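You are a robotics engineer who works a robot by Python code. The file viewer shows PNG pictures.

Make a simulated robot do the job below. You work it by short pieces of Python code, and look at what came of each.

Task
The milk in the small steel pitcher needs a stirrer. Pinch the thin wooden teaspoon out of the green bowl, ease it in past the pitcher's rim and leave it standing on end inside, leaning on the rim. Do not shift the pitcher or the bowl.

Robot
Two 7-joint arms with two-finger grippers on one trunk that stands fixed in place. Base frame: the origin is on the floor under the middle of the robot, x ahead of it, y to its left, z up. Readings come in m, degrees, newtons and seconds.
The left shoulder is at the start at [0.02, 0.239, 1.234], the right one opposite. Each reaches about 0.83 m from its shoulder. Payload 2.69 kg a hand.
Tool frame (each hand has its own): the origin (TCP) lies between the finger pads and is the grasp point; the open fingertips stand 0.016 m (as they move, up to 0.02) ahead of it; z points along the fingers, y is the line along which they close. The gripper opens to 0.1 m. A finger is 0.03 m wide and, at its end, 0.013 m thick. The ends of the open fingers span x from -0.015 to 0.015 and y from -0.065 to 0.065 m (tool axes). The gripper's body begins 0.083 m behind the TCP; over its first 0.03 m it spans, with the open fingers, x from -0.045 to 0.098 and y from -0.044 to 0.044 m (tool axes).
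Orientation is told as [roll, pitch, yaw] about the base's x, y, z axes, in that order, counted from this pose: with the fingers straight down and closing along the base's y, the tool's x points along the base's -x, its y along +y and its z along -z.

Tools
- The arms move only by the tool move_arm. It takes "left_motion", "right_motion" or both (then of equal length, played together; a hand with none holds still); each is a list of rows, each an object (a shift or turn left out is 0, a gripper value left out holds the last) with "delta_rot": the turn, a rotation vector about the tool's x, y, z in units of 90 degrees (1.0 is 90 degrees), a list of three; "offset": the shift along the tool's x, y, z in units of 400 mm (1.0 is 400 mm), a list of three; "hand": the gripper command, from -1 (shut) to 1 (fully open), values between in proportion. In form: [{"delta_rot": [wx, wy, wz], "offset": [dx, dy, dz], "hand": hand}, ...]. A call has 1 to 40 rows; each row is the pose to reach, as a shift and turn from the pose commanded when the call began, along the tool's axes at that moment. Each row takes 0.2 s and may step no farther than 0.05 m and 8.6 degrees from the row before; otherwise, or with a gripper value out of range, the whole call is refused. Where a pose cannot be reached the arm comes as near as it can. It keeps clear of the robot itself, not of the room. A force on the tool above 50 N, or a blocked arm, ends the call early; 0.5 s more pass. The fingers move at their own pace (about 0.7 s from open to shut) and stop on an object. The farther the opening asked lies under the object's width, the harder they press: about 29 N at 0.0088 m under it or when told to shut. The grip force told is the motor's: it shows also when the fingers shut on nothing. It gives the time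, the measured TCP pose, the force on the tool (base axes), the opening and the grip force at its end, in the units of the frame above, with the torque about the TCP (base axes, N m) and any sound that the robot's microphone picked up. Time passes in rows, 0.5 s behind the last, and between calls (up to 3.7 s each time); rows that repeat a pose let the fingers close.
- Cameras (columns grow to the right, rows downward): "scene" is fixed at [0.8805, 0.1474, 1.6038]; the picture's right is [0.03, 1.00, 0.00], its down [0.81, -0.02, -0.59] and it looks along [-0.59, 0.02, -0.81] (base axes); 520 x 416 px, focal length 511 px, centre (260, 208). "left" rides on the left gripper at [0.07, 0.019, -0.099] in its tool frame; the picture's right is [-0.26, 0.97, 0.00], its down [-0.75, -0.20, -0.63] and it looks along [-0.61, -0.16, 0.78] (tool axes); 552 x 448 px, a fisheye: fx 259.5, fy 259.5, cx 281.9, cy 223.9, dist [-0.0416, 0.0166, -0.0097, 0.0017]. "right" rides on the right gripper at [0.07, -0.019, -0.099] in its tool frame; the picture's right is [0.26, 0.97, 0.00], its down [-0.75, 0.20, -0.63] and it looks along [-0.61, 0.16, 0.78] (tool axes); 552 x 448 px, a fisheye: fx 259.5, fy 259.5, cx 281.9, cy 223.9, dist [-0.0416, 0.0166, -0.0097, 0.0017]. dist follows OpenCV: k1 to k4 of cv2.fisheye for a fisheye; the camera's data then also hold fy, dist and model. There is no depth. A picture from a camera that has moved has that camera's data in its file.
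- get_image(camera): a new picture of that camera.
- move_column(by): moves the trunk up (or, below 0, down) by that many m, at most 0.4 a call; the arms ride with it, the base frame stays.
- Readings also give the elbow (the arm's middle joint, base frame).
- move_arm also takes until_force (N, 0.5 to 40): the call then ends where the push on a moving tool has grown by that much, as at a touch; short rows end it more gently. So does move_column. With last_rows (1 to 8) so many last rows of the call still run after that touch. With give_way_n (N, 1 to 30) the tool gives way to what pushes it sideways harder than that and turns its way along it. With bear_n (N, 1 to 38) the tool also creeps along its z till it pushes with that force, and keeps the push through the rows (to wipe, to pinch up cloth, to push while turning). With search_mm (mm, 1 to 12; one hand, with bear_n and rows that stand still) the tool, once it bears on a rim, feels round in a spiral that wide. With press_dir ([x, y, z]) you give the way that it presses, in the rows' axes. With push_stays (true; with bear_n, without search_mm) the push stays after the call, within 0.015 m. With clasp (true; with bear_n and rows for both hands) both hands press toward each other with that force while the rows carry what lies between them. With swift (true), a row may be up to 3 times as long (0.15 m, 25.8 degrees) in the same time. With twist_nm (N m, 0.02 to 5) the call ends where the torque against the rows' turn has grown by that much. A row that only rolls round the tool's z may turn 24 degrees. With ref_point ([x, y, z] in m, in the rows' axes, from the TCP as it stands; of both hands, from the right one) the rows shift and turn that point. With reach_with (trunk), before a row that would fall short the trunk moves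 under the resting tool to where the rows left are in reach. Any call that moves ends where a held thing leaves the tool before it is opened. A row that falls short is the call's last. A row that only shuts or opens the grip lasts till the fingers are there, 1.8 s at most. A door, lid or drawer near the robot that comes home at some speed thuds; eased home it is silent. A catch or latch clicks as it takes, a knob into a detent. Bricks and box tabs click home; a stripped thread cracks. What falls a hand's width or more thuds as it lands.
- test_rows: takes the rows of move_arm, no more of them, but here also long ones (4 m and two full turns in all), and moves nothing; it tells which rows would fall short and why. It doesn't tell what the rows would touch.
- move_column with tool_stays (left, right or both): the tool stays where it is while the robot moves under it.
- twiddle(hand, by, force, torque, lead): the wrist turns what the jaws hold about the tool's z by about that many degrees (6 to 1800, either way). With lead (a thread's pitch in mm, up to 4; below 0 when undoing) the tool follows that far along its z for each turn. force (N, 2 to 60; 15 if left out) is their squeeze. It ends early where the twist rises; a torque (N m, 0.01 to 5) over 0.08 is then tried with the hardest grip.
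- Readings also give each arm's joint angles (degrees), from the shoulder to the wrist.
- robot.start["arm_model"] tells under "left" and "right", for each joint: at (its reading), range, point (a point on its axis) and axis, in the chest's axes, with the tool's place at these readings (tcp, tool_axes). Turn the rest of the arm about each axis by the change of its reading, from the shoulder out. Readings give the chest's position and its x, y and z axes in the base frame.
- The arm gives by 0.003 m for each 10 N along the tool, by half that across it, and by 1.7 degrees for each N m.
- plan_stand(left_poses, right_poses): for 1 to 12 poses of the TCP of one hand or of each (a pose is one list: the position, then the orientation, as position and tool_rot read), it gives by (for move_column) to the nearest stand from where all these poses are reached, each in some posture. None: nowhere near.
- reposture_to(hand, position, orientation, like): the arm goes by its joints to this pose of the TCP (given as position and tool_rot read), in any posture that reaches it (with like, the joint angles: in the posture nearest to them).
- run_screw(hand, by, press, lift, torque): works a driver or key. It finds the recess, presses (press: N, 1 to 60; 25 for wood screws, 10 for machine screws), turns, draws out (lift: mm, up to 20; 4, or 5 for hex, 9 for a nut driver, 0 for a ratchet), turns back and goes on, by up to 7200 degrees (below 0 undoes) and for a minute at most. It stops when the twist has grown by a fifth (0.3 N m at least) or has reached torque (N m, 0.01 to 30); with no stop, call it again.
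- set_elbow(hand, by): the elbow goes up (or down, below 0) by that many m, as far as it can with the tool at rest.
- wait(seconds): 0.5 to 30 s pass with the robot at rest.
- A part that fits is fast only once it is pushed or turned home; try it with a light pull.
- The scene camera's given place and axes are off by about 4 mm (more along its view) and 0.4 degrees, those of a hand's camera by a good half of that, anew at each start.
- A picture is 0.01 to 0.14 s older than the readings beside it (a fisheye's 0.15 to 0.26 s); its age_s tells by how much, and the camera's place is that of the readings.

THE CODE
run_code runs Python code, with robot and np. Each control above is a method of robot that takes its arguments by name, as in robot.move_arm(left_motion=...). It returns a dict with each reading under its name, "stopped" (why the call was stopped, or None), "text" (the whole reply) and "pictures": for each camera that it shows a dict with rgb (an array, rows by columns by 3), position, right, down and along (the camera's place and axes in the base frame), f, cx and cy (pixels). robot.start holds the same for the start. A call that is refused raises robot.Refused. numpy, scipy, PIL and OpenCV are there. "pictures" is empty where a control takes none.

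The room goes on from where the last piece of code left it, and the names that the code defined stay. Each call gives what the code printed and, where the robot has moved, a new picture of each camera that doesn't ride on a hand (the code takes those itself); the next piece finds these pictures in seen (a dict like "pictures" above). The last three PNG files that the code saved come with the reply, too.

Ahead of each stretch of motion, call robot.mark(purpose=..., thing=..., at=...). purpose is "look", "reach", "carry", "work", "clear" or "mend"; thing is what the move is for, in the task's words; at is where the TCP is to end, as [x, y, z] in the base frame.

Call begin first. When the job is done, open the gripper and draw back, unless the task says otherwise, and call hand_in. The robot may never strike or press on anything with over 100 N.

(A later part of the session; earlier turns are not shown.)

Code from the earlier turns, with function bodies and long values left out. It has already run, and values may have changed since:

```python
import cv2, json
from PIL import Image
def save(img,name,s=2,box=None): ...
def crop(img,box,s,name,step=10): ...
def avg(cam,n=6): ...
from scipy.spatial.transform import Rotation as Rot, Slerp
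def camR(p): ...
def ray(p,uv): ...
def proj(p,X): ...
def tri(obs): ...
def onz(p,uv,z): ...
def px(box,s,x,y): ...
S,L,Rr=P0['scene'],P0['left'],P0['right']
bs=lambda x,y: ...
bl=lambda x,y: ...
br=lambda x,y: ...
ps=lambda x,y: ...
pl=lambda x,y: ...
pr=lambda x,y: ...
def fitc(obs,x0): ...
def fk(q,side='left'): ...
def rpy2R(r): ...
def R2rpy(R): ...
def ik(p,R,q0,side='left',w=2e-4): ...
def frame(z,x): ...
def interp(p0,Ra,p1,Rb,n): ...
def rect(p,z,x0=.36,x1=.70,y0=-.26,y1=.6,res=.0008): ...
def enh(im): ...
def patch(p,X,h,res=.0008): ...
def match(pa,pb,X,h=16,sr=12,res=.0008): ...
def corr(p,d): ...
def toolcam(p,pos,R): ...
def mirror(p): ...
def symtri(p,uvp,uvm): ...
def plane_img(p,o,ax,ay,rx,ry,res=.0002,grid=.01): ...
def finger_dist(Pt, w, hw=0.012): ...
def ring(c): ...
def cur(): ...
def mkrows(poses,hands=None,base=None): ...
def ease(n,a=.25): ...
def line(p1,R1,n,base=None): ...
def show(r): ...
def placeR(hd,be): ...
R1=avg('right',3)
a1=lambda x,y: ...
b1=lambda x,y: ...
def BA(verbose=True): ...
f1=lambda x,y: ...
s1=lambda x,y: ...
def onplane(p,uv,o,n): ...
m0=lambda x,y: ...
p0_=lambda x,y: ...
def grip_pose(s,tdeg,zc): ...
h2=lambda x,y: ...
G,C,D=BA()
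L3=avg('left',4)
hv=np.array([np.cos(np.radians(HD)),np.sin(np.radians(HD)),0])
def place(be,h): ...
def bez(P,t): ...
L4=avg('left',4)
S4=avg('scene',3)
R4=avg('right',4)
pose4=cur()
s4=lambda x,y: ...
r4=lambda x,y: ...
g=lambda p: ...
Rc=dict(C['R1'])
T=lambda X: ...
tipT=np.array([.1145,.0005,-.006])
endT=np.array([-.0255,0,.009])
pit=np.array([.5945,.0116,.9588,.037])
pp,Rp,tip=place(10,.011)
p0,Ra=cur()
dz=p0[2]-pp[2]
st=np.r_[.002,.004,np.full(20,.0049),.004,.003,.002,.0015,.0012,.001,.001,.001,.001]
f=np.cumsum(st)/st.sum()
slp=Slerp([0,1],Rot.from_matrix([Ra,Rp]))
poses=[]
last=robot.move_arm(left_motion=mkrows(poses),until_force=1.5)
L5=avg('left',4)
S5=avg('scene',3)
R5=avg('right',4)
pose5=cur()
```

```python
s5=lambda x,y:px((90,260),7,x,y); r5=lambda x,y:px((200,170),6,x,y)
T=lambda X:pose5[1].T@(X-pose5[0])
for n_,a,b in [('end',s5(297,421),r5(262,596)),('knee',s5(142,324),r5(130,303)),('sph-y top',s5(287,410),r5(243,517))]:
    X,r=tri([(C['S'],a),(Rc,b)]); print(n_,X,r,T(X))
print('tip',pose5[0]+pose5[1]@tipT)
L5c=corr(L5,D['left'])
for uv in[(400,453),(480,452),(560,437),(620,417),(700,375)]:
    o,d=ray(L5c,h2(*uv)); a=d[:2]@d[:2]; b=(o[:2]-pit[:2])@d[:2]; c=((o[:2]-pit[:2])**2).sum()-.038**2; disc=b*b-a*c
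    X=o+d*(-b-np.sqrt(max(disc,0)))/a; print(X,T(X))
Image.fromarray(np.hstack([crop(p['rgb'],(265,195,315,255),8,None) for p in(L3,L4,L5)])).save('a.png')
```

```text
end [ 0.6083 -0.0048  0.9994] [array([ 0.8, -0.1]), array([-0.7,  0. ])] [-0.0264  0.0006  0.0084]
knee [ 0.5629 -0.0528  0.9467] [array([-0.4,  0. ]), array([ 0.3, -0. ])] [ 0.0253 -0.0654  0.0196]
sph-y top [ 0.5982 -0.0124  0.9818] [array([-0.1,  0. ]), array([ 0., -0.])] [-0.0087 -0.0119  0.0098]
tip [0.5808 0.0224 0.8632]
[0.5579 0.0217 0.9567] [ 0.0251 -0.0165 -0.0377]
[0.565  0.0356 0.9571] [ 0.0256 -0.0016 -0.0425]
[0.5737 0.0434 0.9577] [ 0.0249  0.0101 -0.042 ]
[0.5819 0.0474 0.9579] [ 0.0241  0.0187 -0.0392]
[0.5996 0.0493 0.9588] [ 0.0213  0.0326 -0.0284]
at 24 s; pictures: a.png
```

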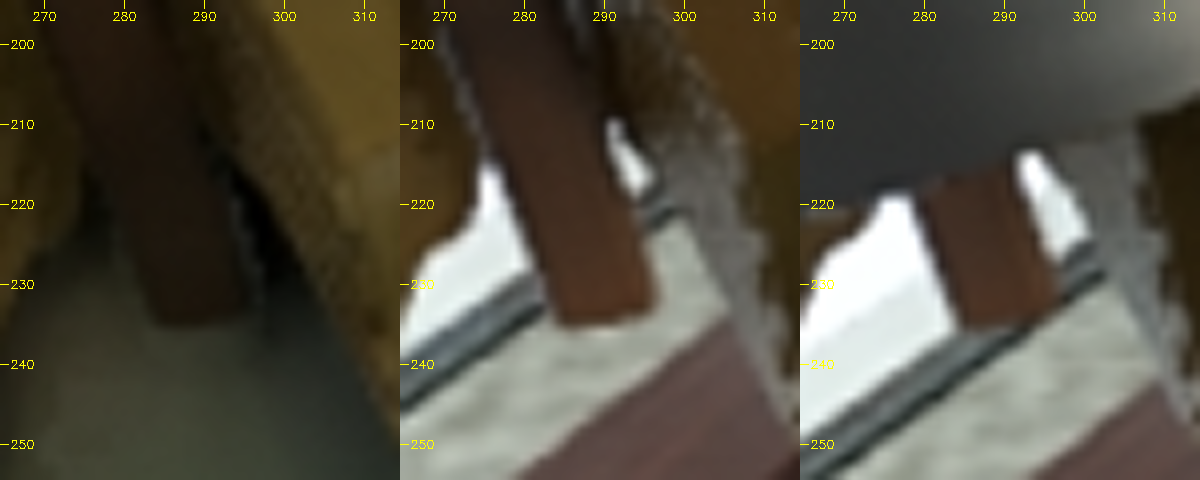

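```python
p0,Ra=cur(); tip0=p0+Ra@tipT; Rq=Ra@Rot.from_euler('y',-6,degrees=True).as_matrix(); print(Rq[:,2])
tip1=tip0+hv*.021+np.array([.0007,.0007,0]); pq=tip1-Rq@tipT
slp=Slerp([0,1],Rot.from_matrix([Ra,Rq])); poses=[]
for t in ease(7,.4).clip(0,1):
    R=slp(t).as_matrix(); tp=tip0+(tip1-tip0)*t+[0,0,.001*np.sin(np.pi*t)]; poses.append((tp-R@tipT,R))
    print(poses[-1][0],[round(1000*(finger_dist((ring(pit)-poses[-1][0])@R,w,.011).min()-.001),1) for w in(.008,.016)])
assert abs(Rq[2,2])<.1
robot.mark(purpose='carry',thing='thin wooden teaspoon',at=pq.round(4).tolist())
last=robot.move_arm(left_motion=mkrows(poses),until_force=1.5); show(last)
L6=avg('left',4); S6=avg('scene',3); R6=avg('right',4); pose6=cur()
save(L6['rgb'],'a.png'); crop(S6['rgb'],(90,260,240,385),7,'b.png'); crop(R6['rgb'],(200,170,360,300),6,'c.png')
```

```text
[ 0.7029 -0.7078 -0.0697]
[0.5992 0.0036 0.9752] [np.float64(6.6), np.float64(3.7)]
[0.6003 0.0027 0.976 ] [np.float64(6.3), np.float64(4.0)]
[0.6017 0.0016 0.9768] [np.float64(6.1), np.float64(4.6)]
[0.6031 0.0004 0.9772] [np.float64(5.8), np.float64(4.0)]
[ 0.6046 -0.0007  0.9773] [np.float64(4.9), np.float64(3.2)]
[ 0.6056 -0.0015  0.9771] [np.float64(4.1), np.float64(2.6)]
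[ 0.606  -0.0019  0.977 ] [np.float64(3.7), np.float64(2.4)]
{'stopped': None, 't': 25.5, 'left_position': [0.6061, 0.0002, 0.9769], 'left_tool_rot': [-2.8, -86.1, -42.3], 'left_wrist_force': [0.4, -0.4, 0.1], 'left_ft_torque': [-0.01, 0.0, 0.01], 'left_gripper_width': 0.0079, 'left_gripper_force': 12.4, 'left_joint angles': [73.6, 28.2, 71.1, 86.0, -64.1, 29.7, -35.6], 'left_elbow': [0.302, 0.3652, 1.1399], "left joints allow a turn about the tool's z of": [190.0, -360.0], 'chest position': [0.0211, 0.0016, 1.232]}
at 26 s; pictures: scene, a.png, b.png, c.png
```

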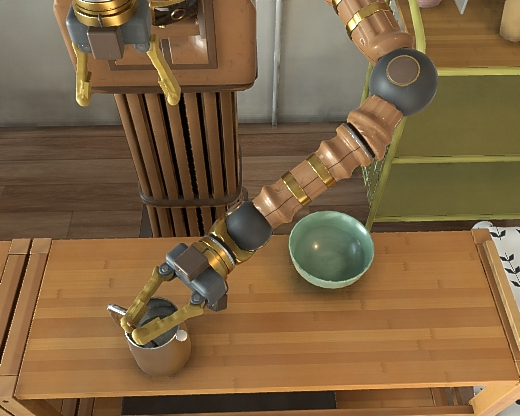

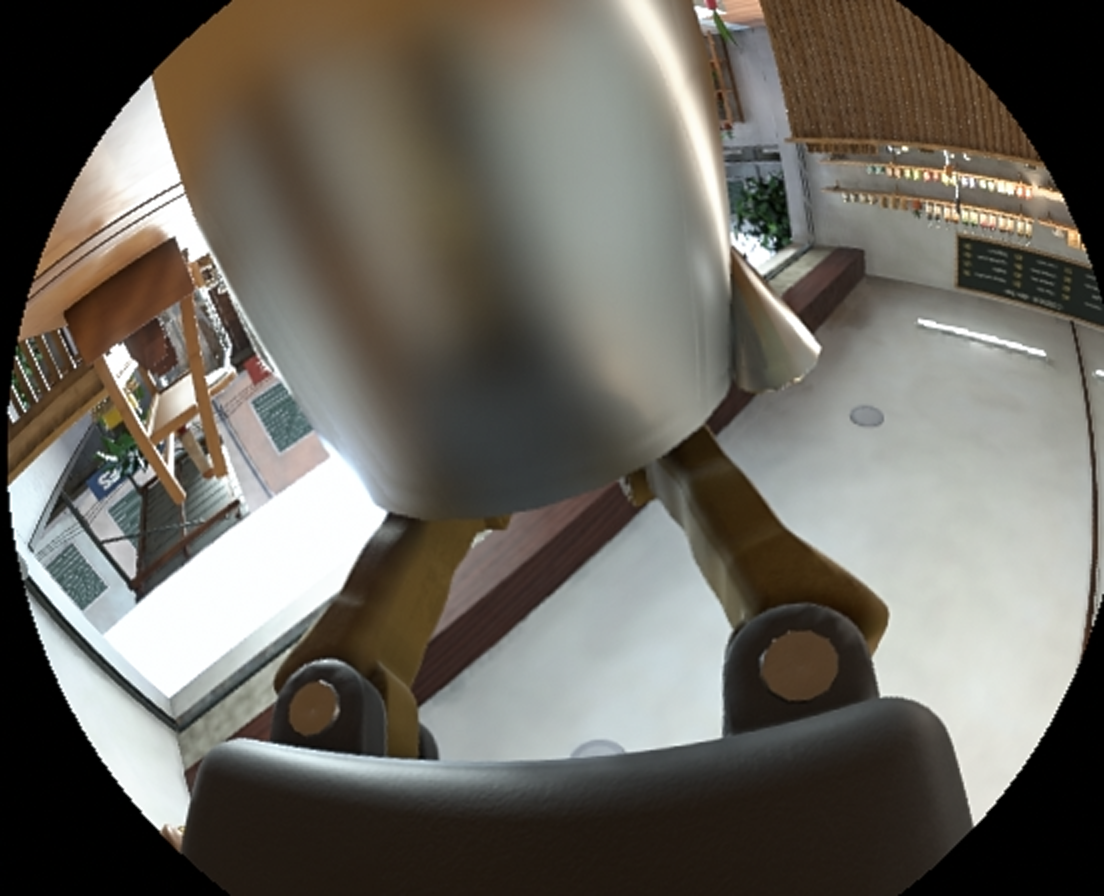

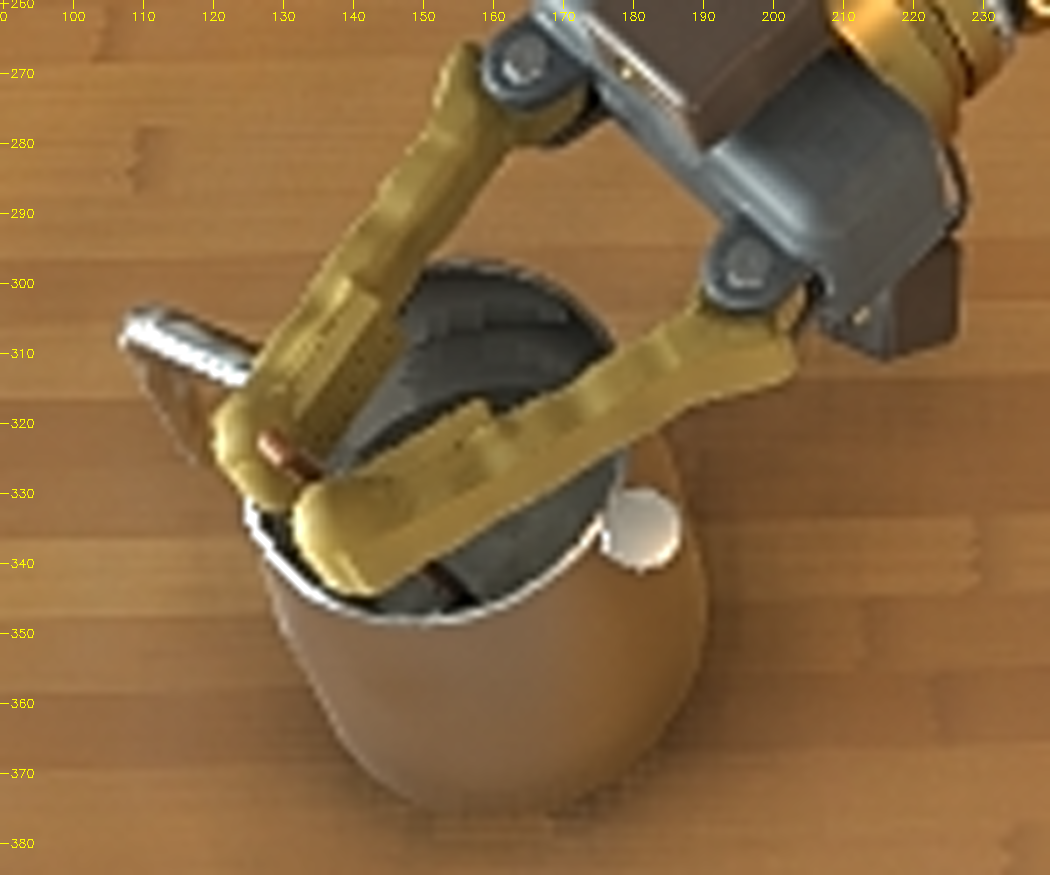

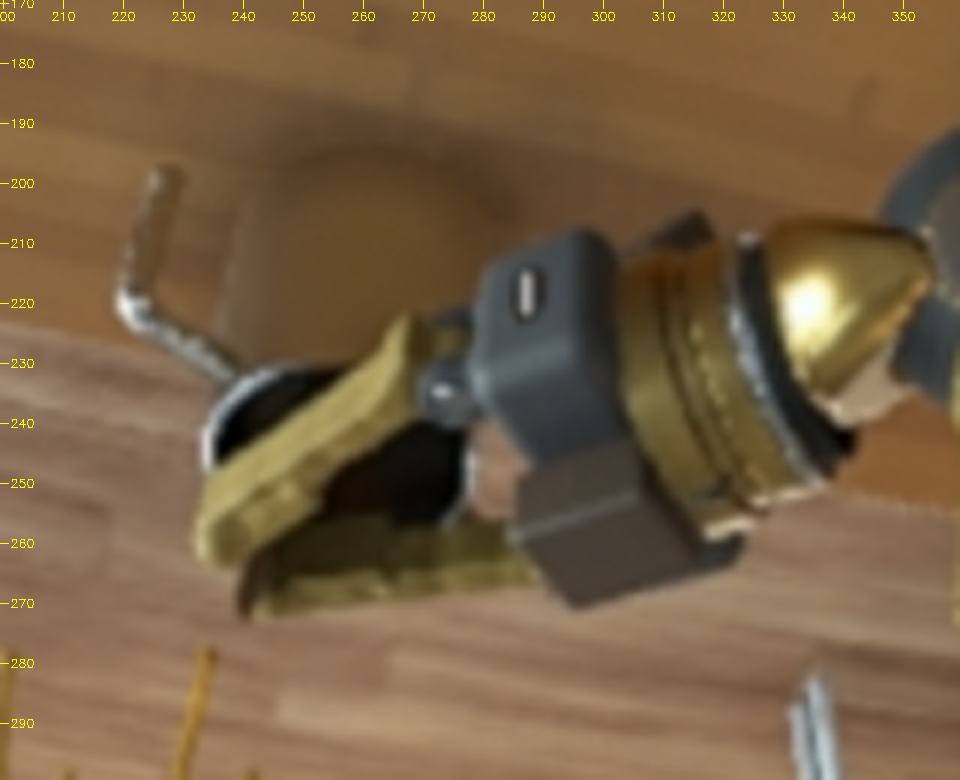

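```python
p0,Ra=cur(); pe=p0-hv*.085+[0,0,.115]
e=ease(10,.4); poses=[(p0,Ra)]+[(p0+(pe-p0)*t,Ra) for t in e]
hands=[-.67]+[float(np.clip(-.67+1.67*max(0,(t-.15)/.85),-1,1)) for t in e]
robot.mark(purpose='clear',thing='thin wooden teaspoon',at=pe.round(4).tolist())
last=robot.move_arm(left_motion=mkrows(poses,hands)); print(last['text'])
L7=avg('left',4); S7=avg('scene',3); R7=avg('right',4)
save(L7['rgb'],'a.png'); crop(S7['rgb'],(100,285,200,385),10,'b.png'); crop(R7['rgb'],(210,185,300,285),10,'c.png')
```

```text
t: 28.5
left_position: [0.5468, 0.0588, 1.0918]
left_tool_rot: [-2.5, -86.0, -42.2]
left_wrist_force: [0.3, 0.5, 0.4]
left_ft_torque: [0.0, 0.02, -0.02]
left_gripper_width: 0.0998
left_gripper_force: 0.2
left_joint angles: [91.4, 46.2, 65.5, 115.0, -42.4, 30.9, -51.9]
left_elbow: [0.2646, 0.453, 1.2304]
right_position: [0.3647, -0.007, 1.1656]
right_tool_rot: [-0.2, 0.1, 0.0]
right_wrist_force: [0.0, 0.1, 0.8]
right_ft_torque: [0.0, 0.01, 0.03]
right_gripper_width: 0.1
right_gripper_force: 0.0
right_joint angles: [129.1, 14.7, 73.7, 105.7, 124.8, 76.9, -98.6]
right_elbow: [0.2693, -0.2924, 1.4287]
left joints allow a turn about the tool's z of: [190.0, -350.0]
trunk travel left (down, up): [-0.461, 0.229]
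chest position: [0.0211, 0.0016, 1.2323]
chest axes: [[0.9998, 0.0, -0.0173], [0.0, 1.0, 0.0], [0.0173, 0.0, 0.9998]]
at 28 s; pictures: scene, a.png, b.png, c.png
```

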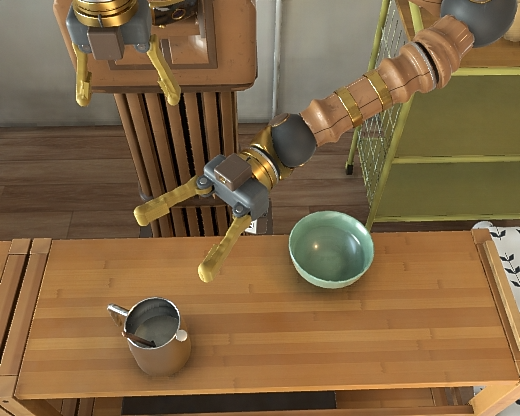

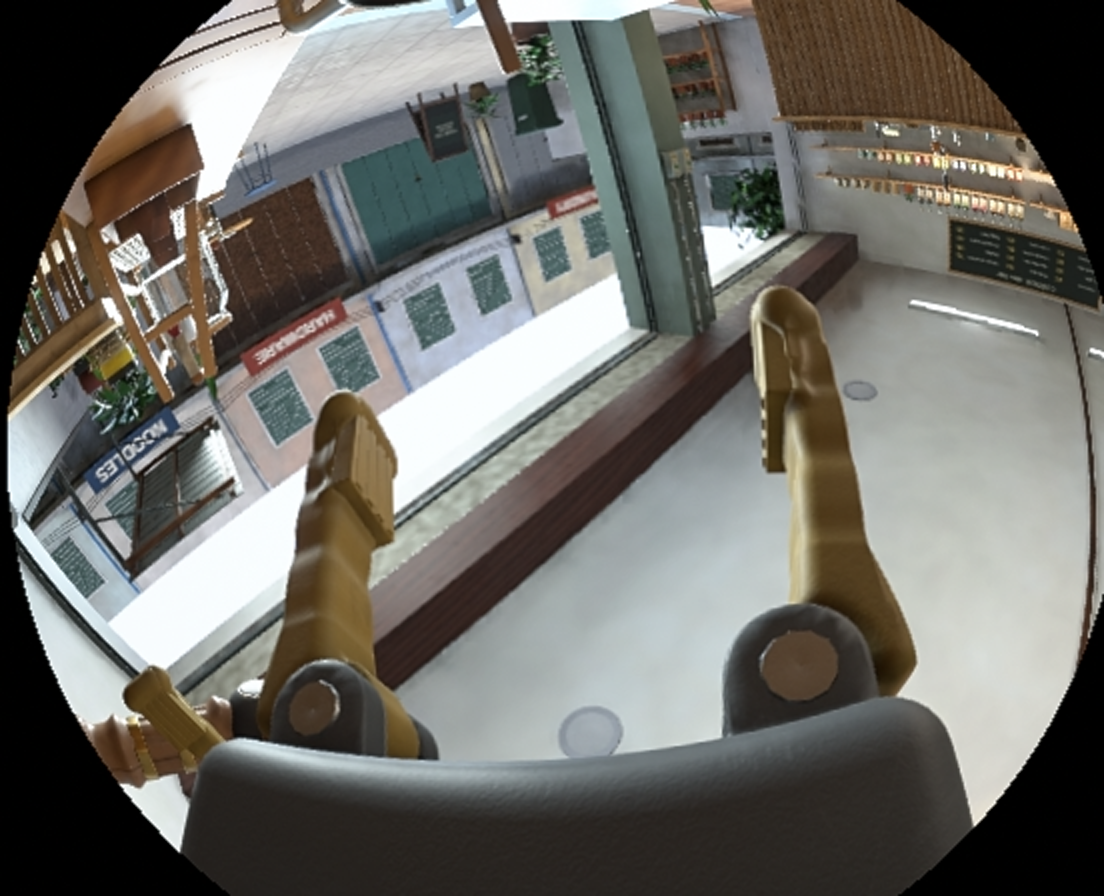

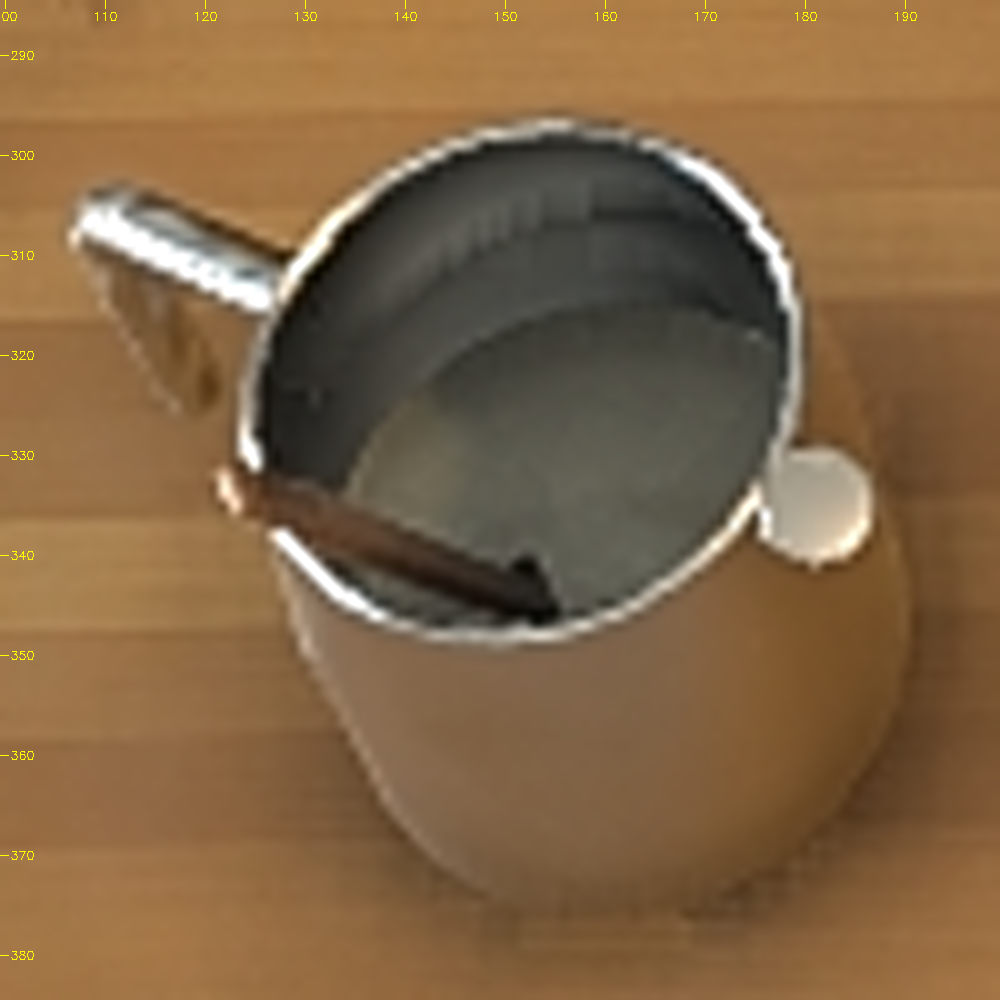

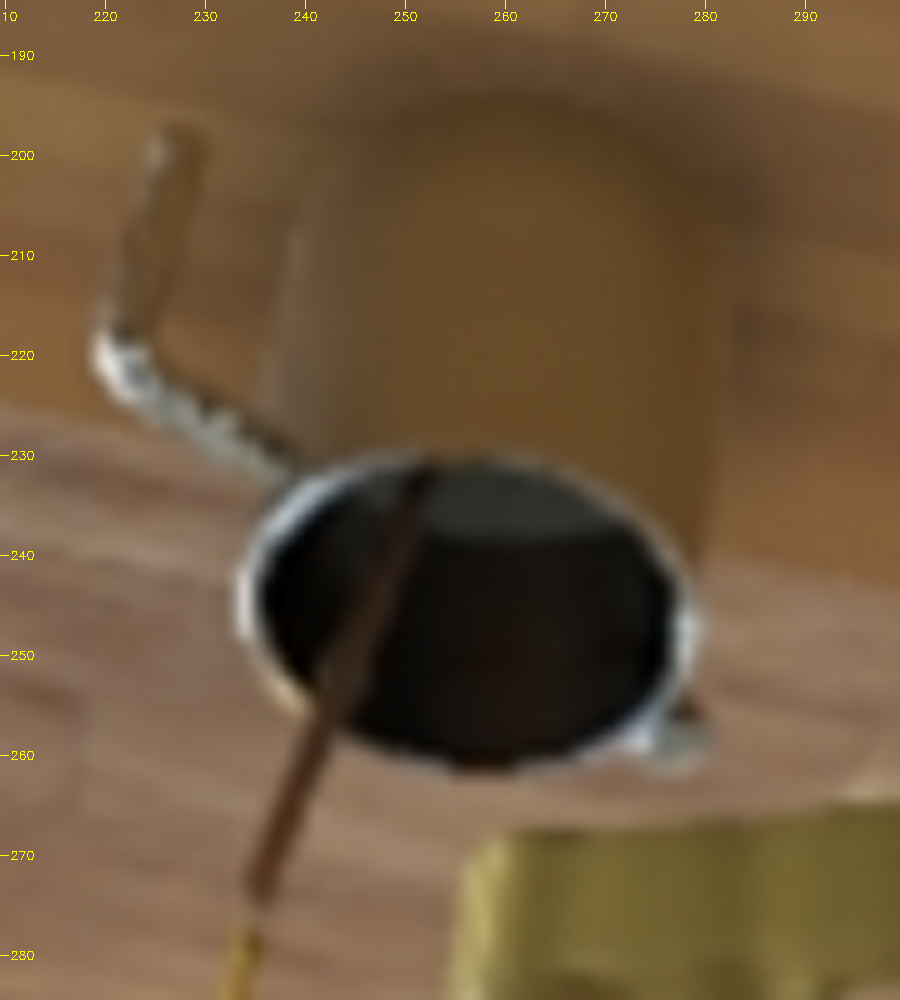

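```python
r7=lambda x,y:px((210,185),10,x,y)
E,r=tri([(C['S'],ps(232,492)),(Rc,r7(256,900)),(corr(L7,D['left']),h2(512,70))]); print('end',E,r)
n1=np.cross(ray(C['S'],ps(232,492))[1],ray(C['S'],ps(510,594))[1]); n2=np.cross(ray(Rc,r7(256,900))[1],ray(Rc,r7(424,478))[1])
d=np.cross(n1,n2); d/=np.linalg.norm(d)*np.sign(d[2]); print('lean',np.degrees(np.arccos(d[2])),'tip',E-.141*d)
X=E-d*(E[2]-pit[2])/d[2]; print('radius at rim',np.hypot(*(X[:2]-pit[:2])))
gg=lambda p,b:cv2.cvtColor(p['rgb'],cv2.COLOR_RGB2GRAY).astype(np.float32)[b[1]:b[3],b[0]:b[2]]
for n_,b in[('pitcher',(100,290,200,385)),('bowl',(280,200,380,300))]: print(n_,cv2.phaseCorrelate(gg(S,b),gg(S7,b)))
S8=avg('scene',3); print('since release',np.abs(gg(S8,(115,325,160,350))-gg(S7,(115,325,160,350))).mean())
```

```text
end [ 0.6274 -0.0145  0.999 ] [array([0.6, 0.4]), array([-0.1,  0.4]), array([-1.4,  0.2])]
lean 17.053894311650666 tip [0.5951 0.0113 0.8642]
radius at rim 0.029651569646295617
pitcher ((0.022663502629939103, -0.17621813264813113), 0.6193278543154399)
bowl ((-0.03024832933157029, 0.003068250314399279), 0.9002079768180847)
since release 0.47377777
at 28 s; pictures: none, as the robot has not moved
```

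Request:
hand_in()

```text
Handed in.
```

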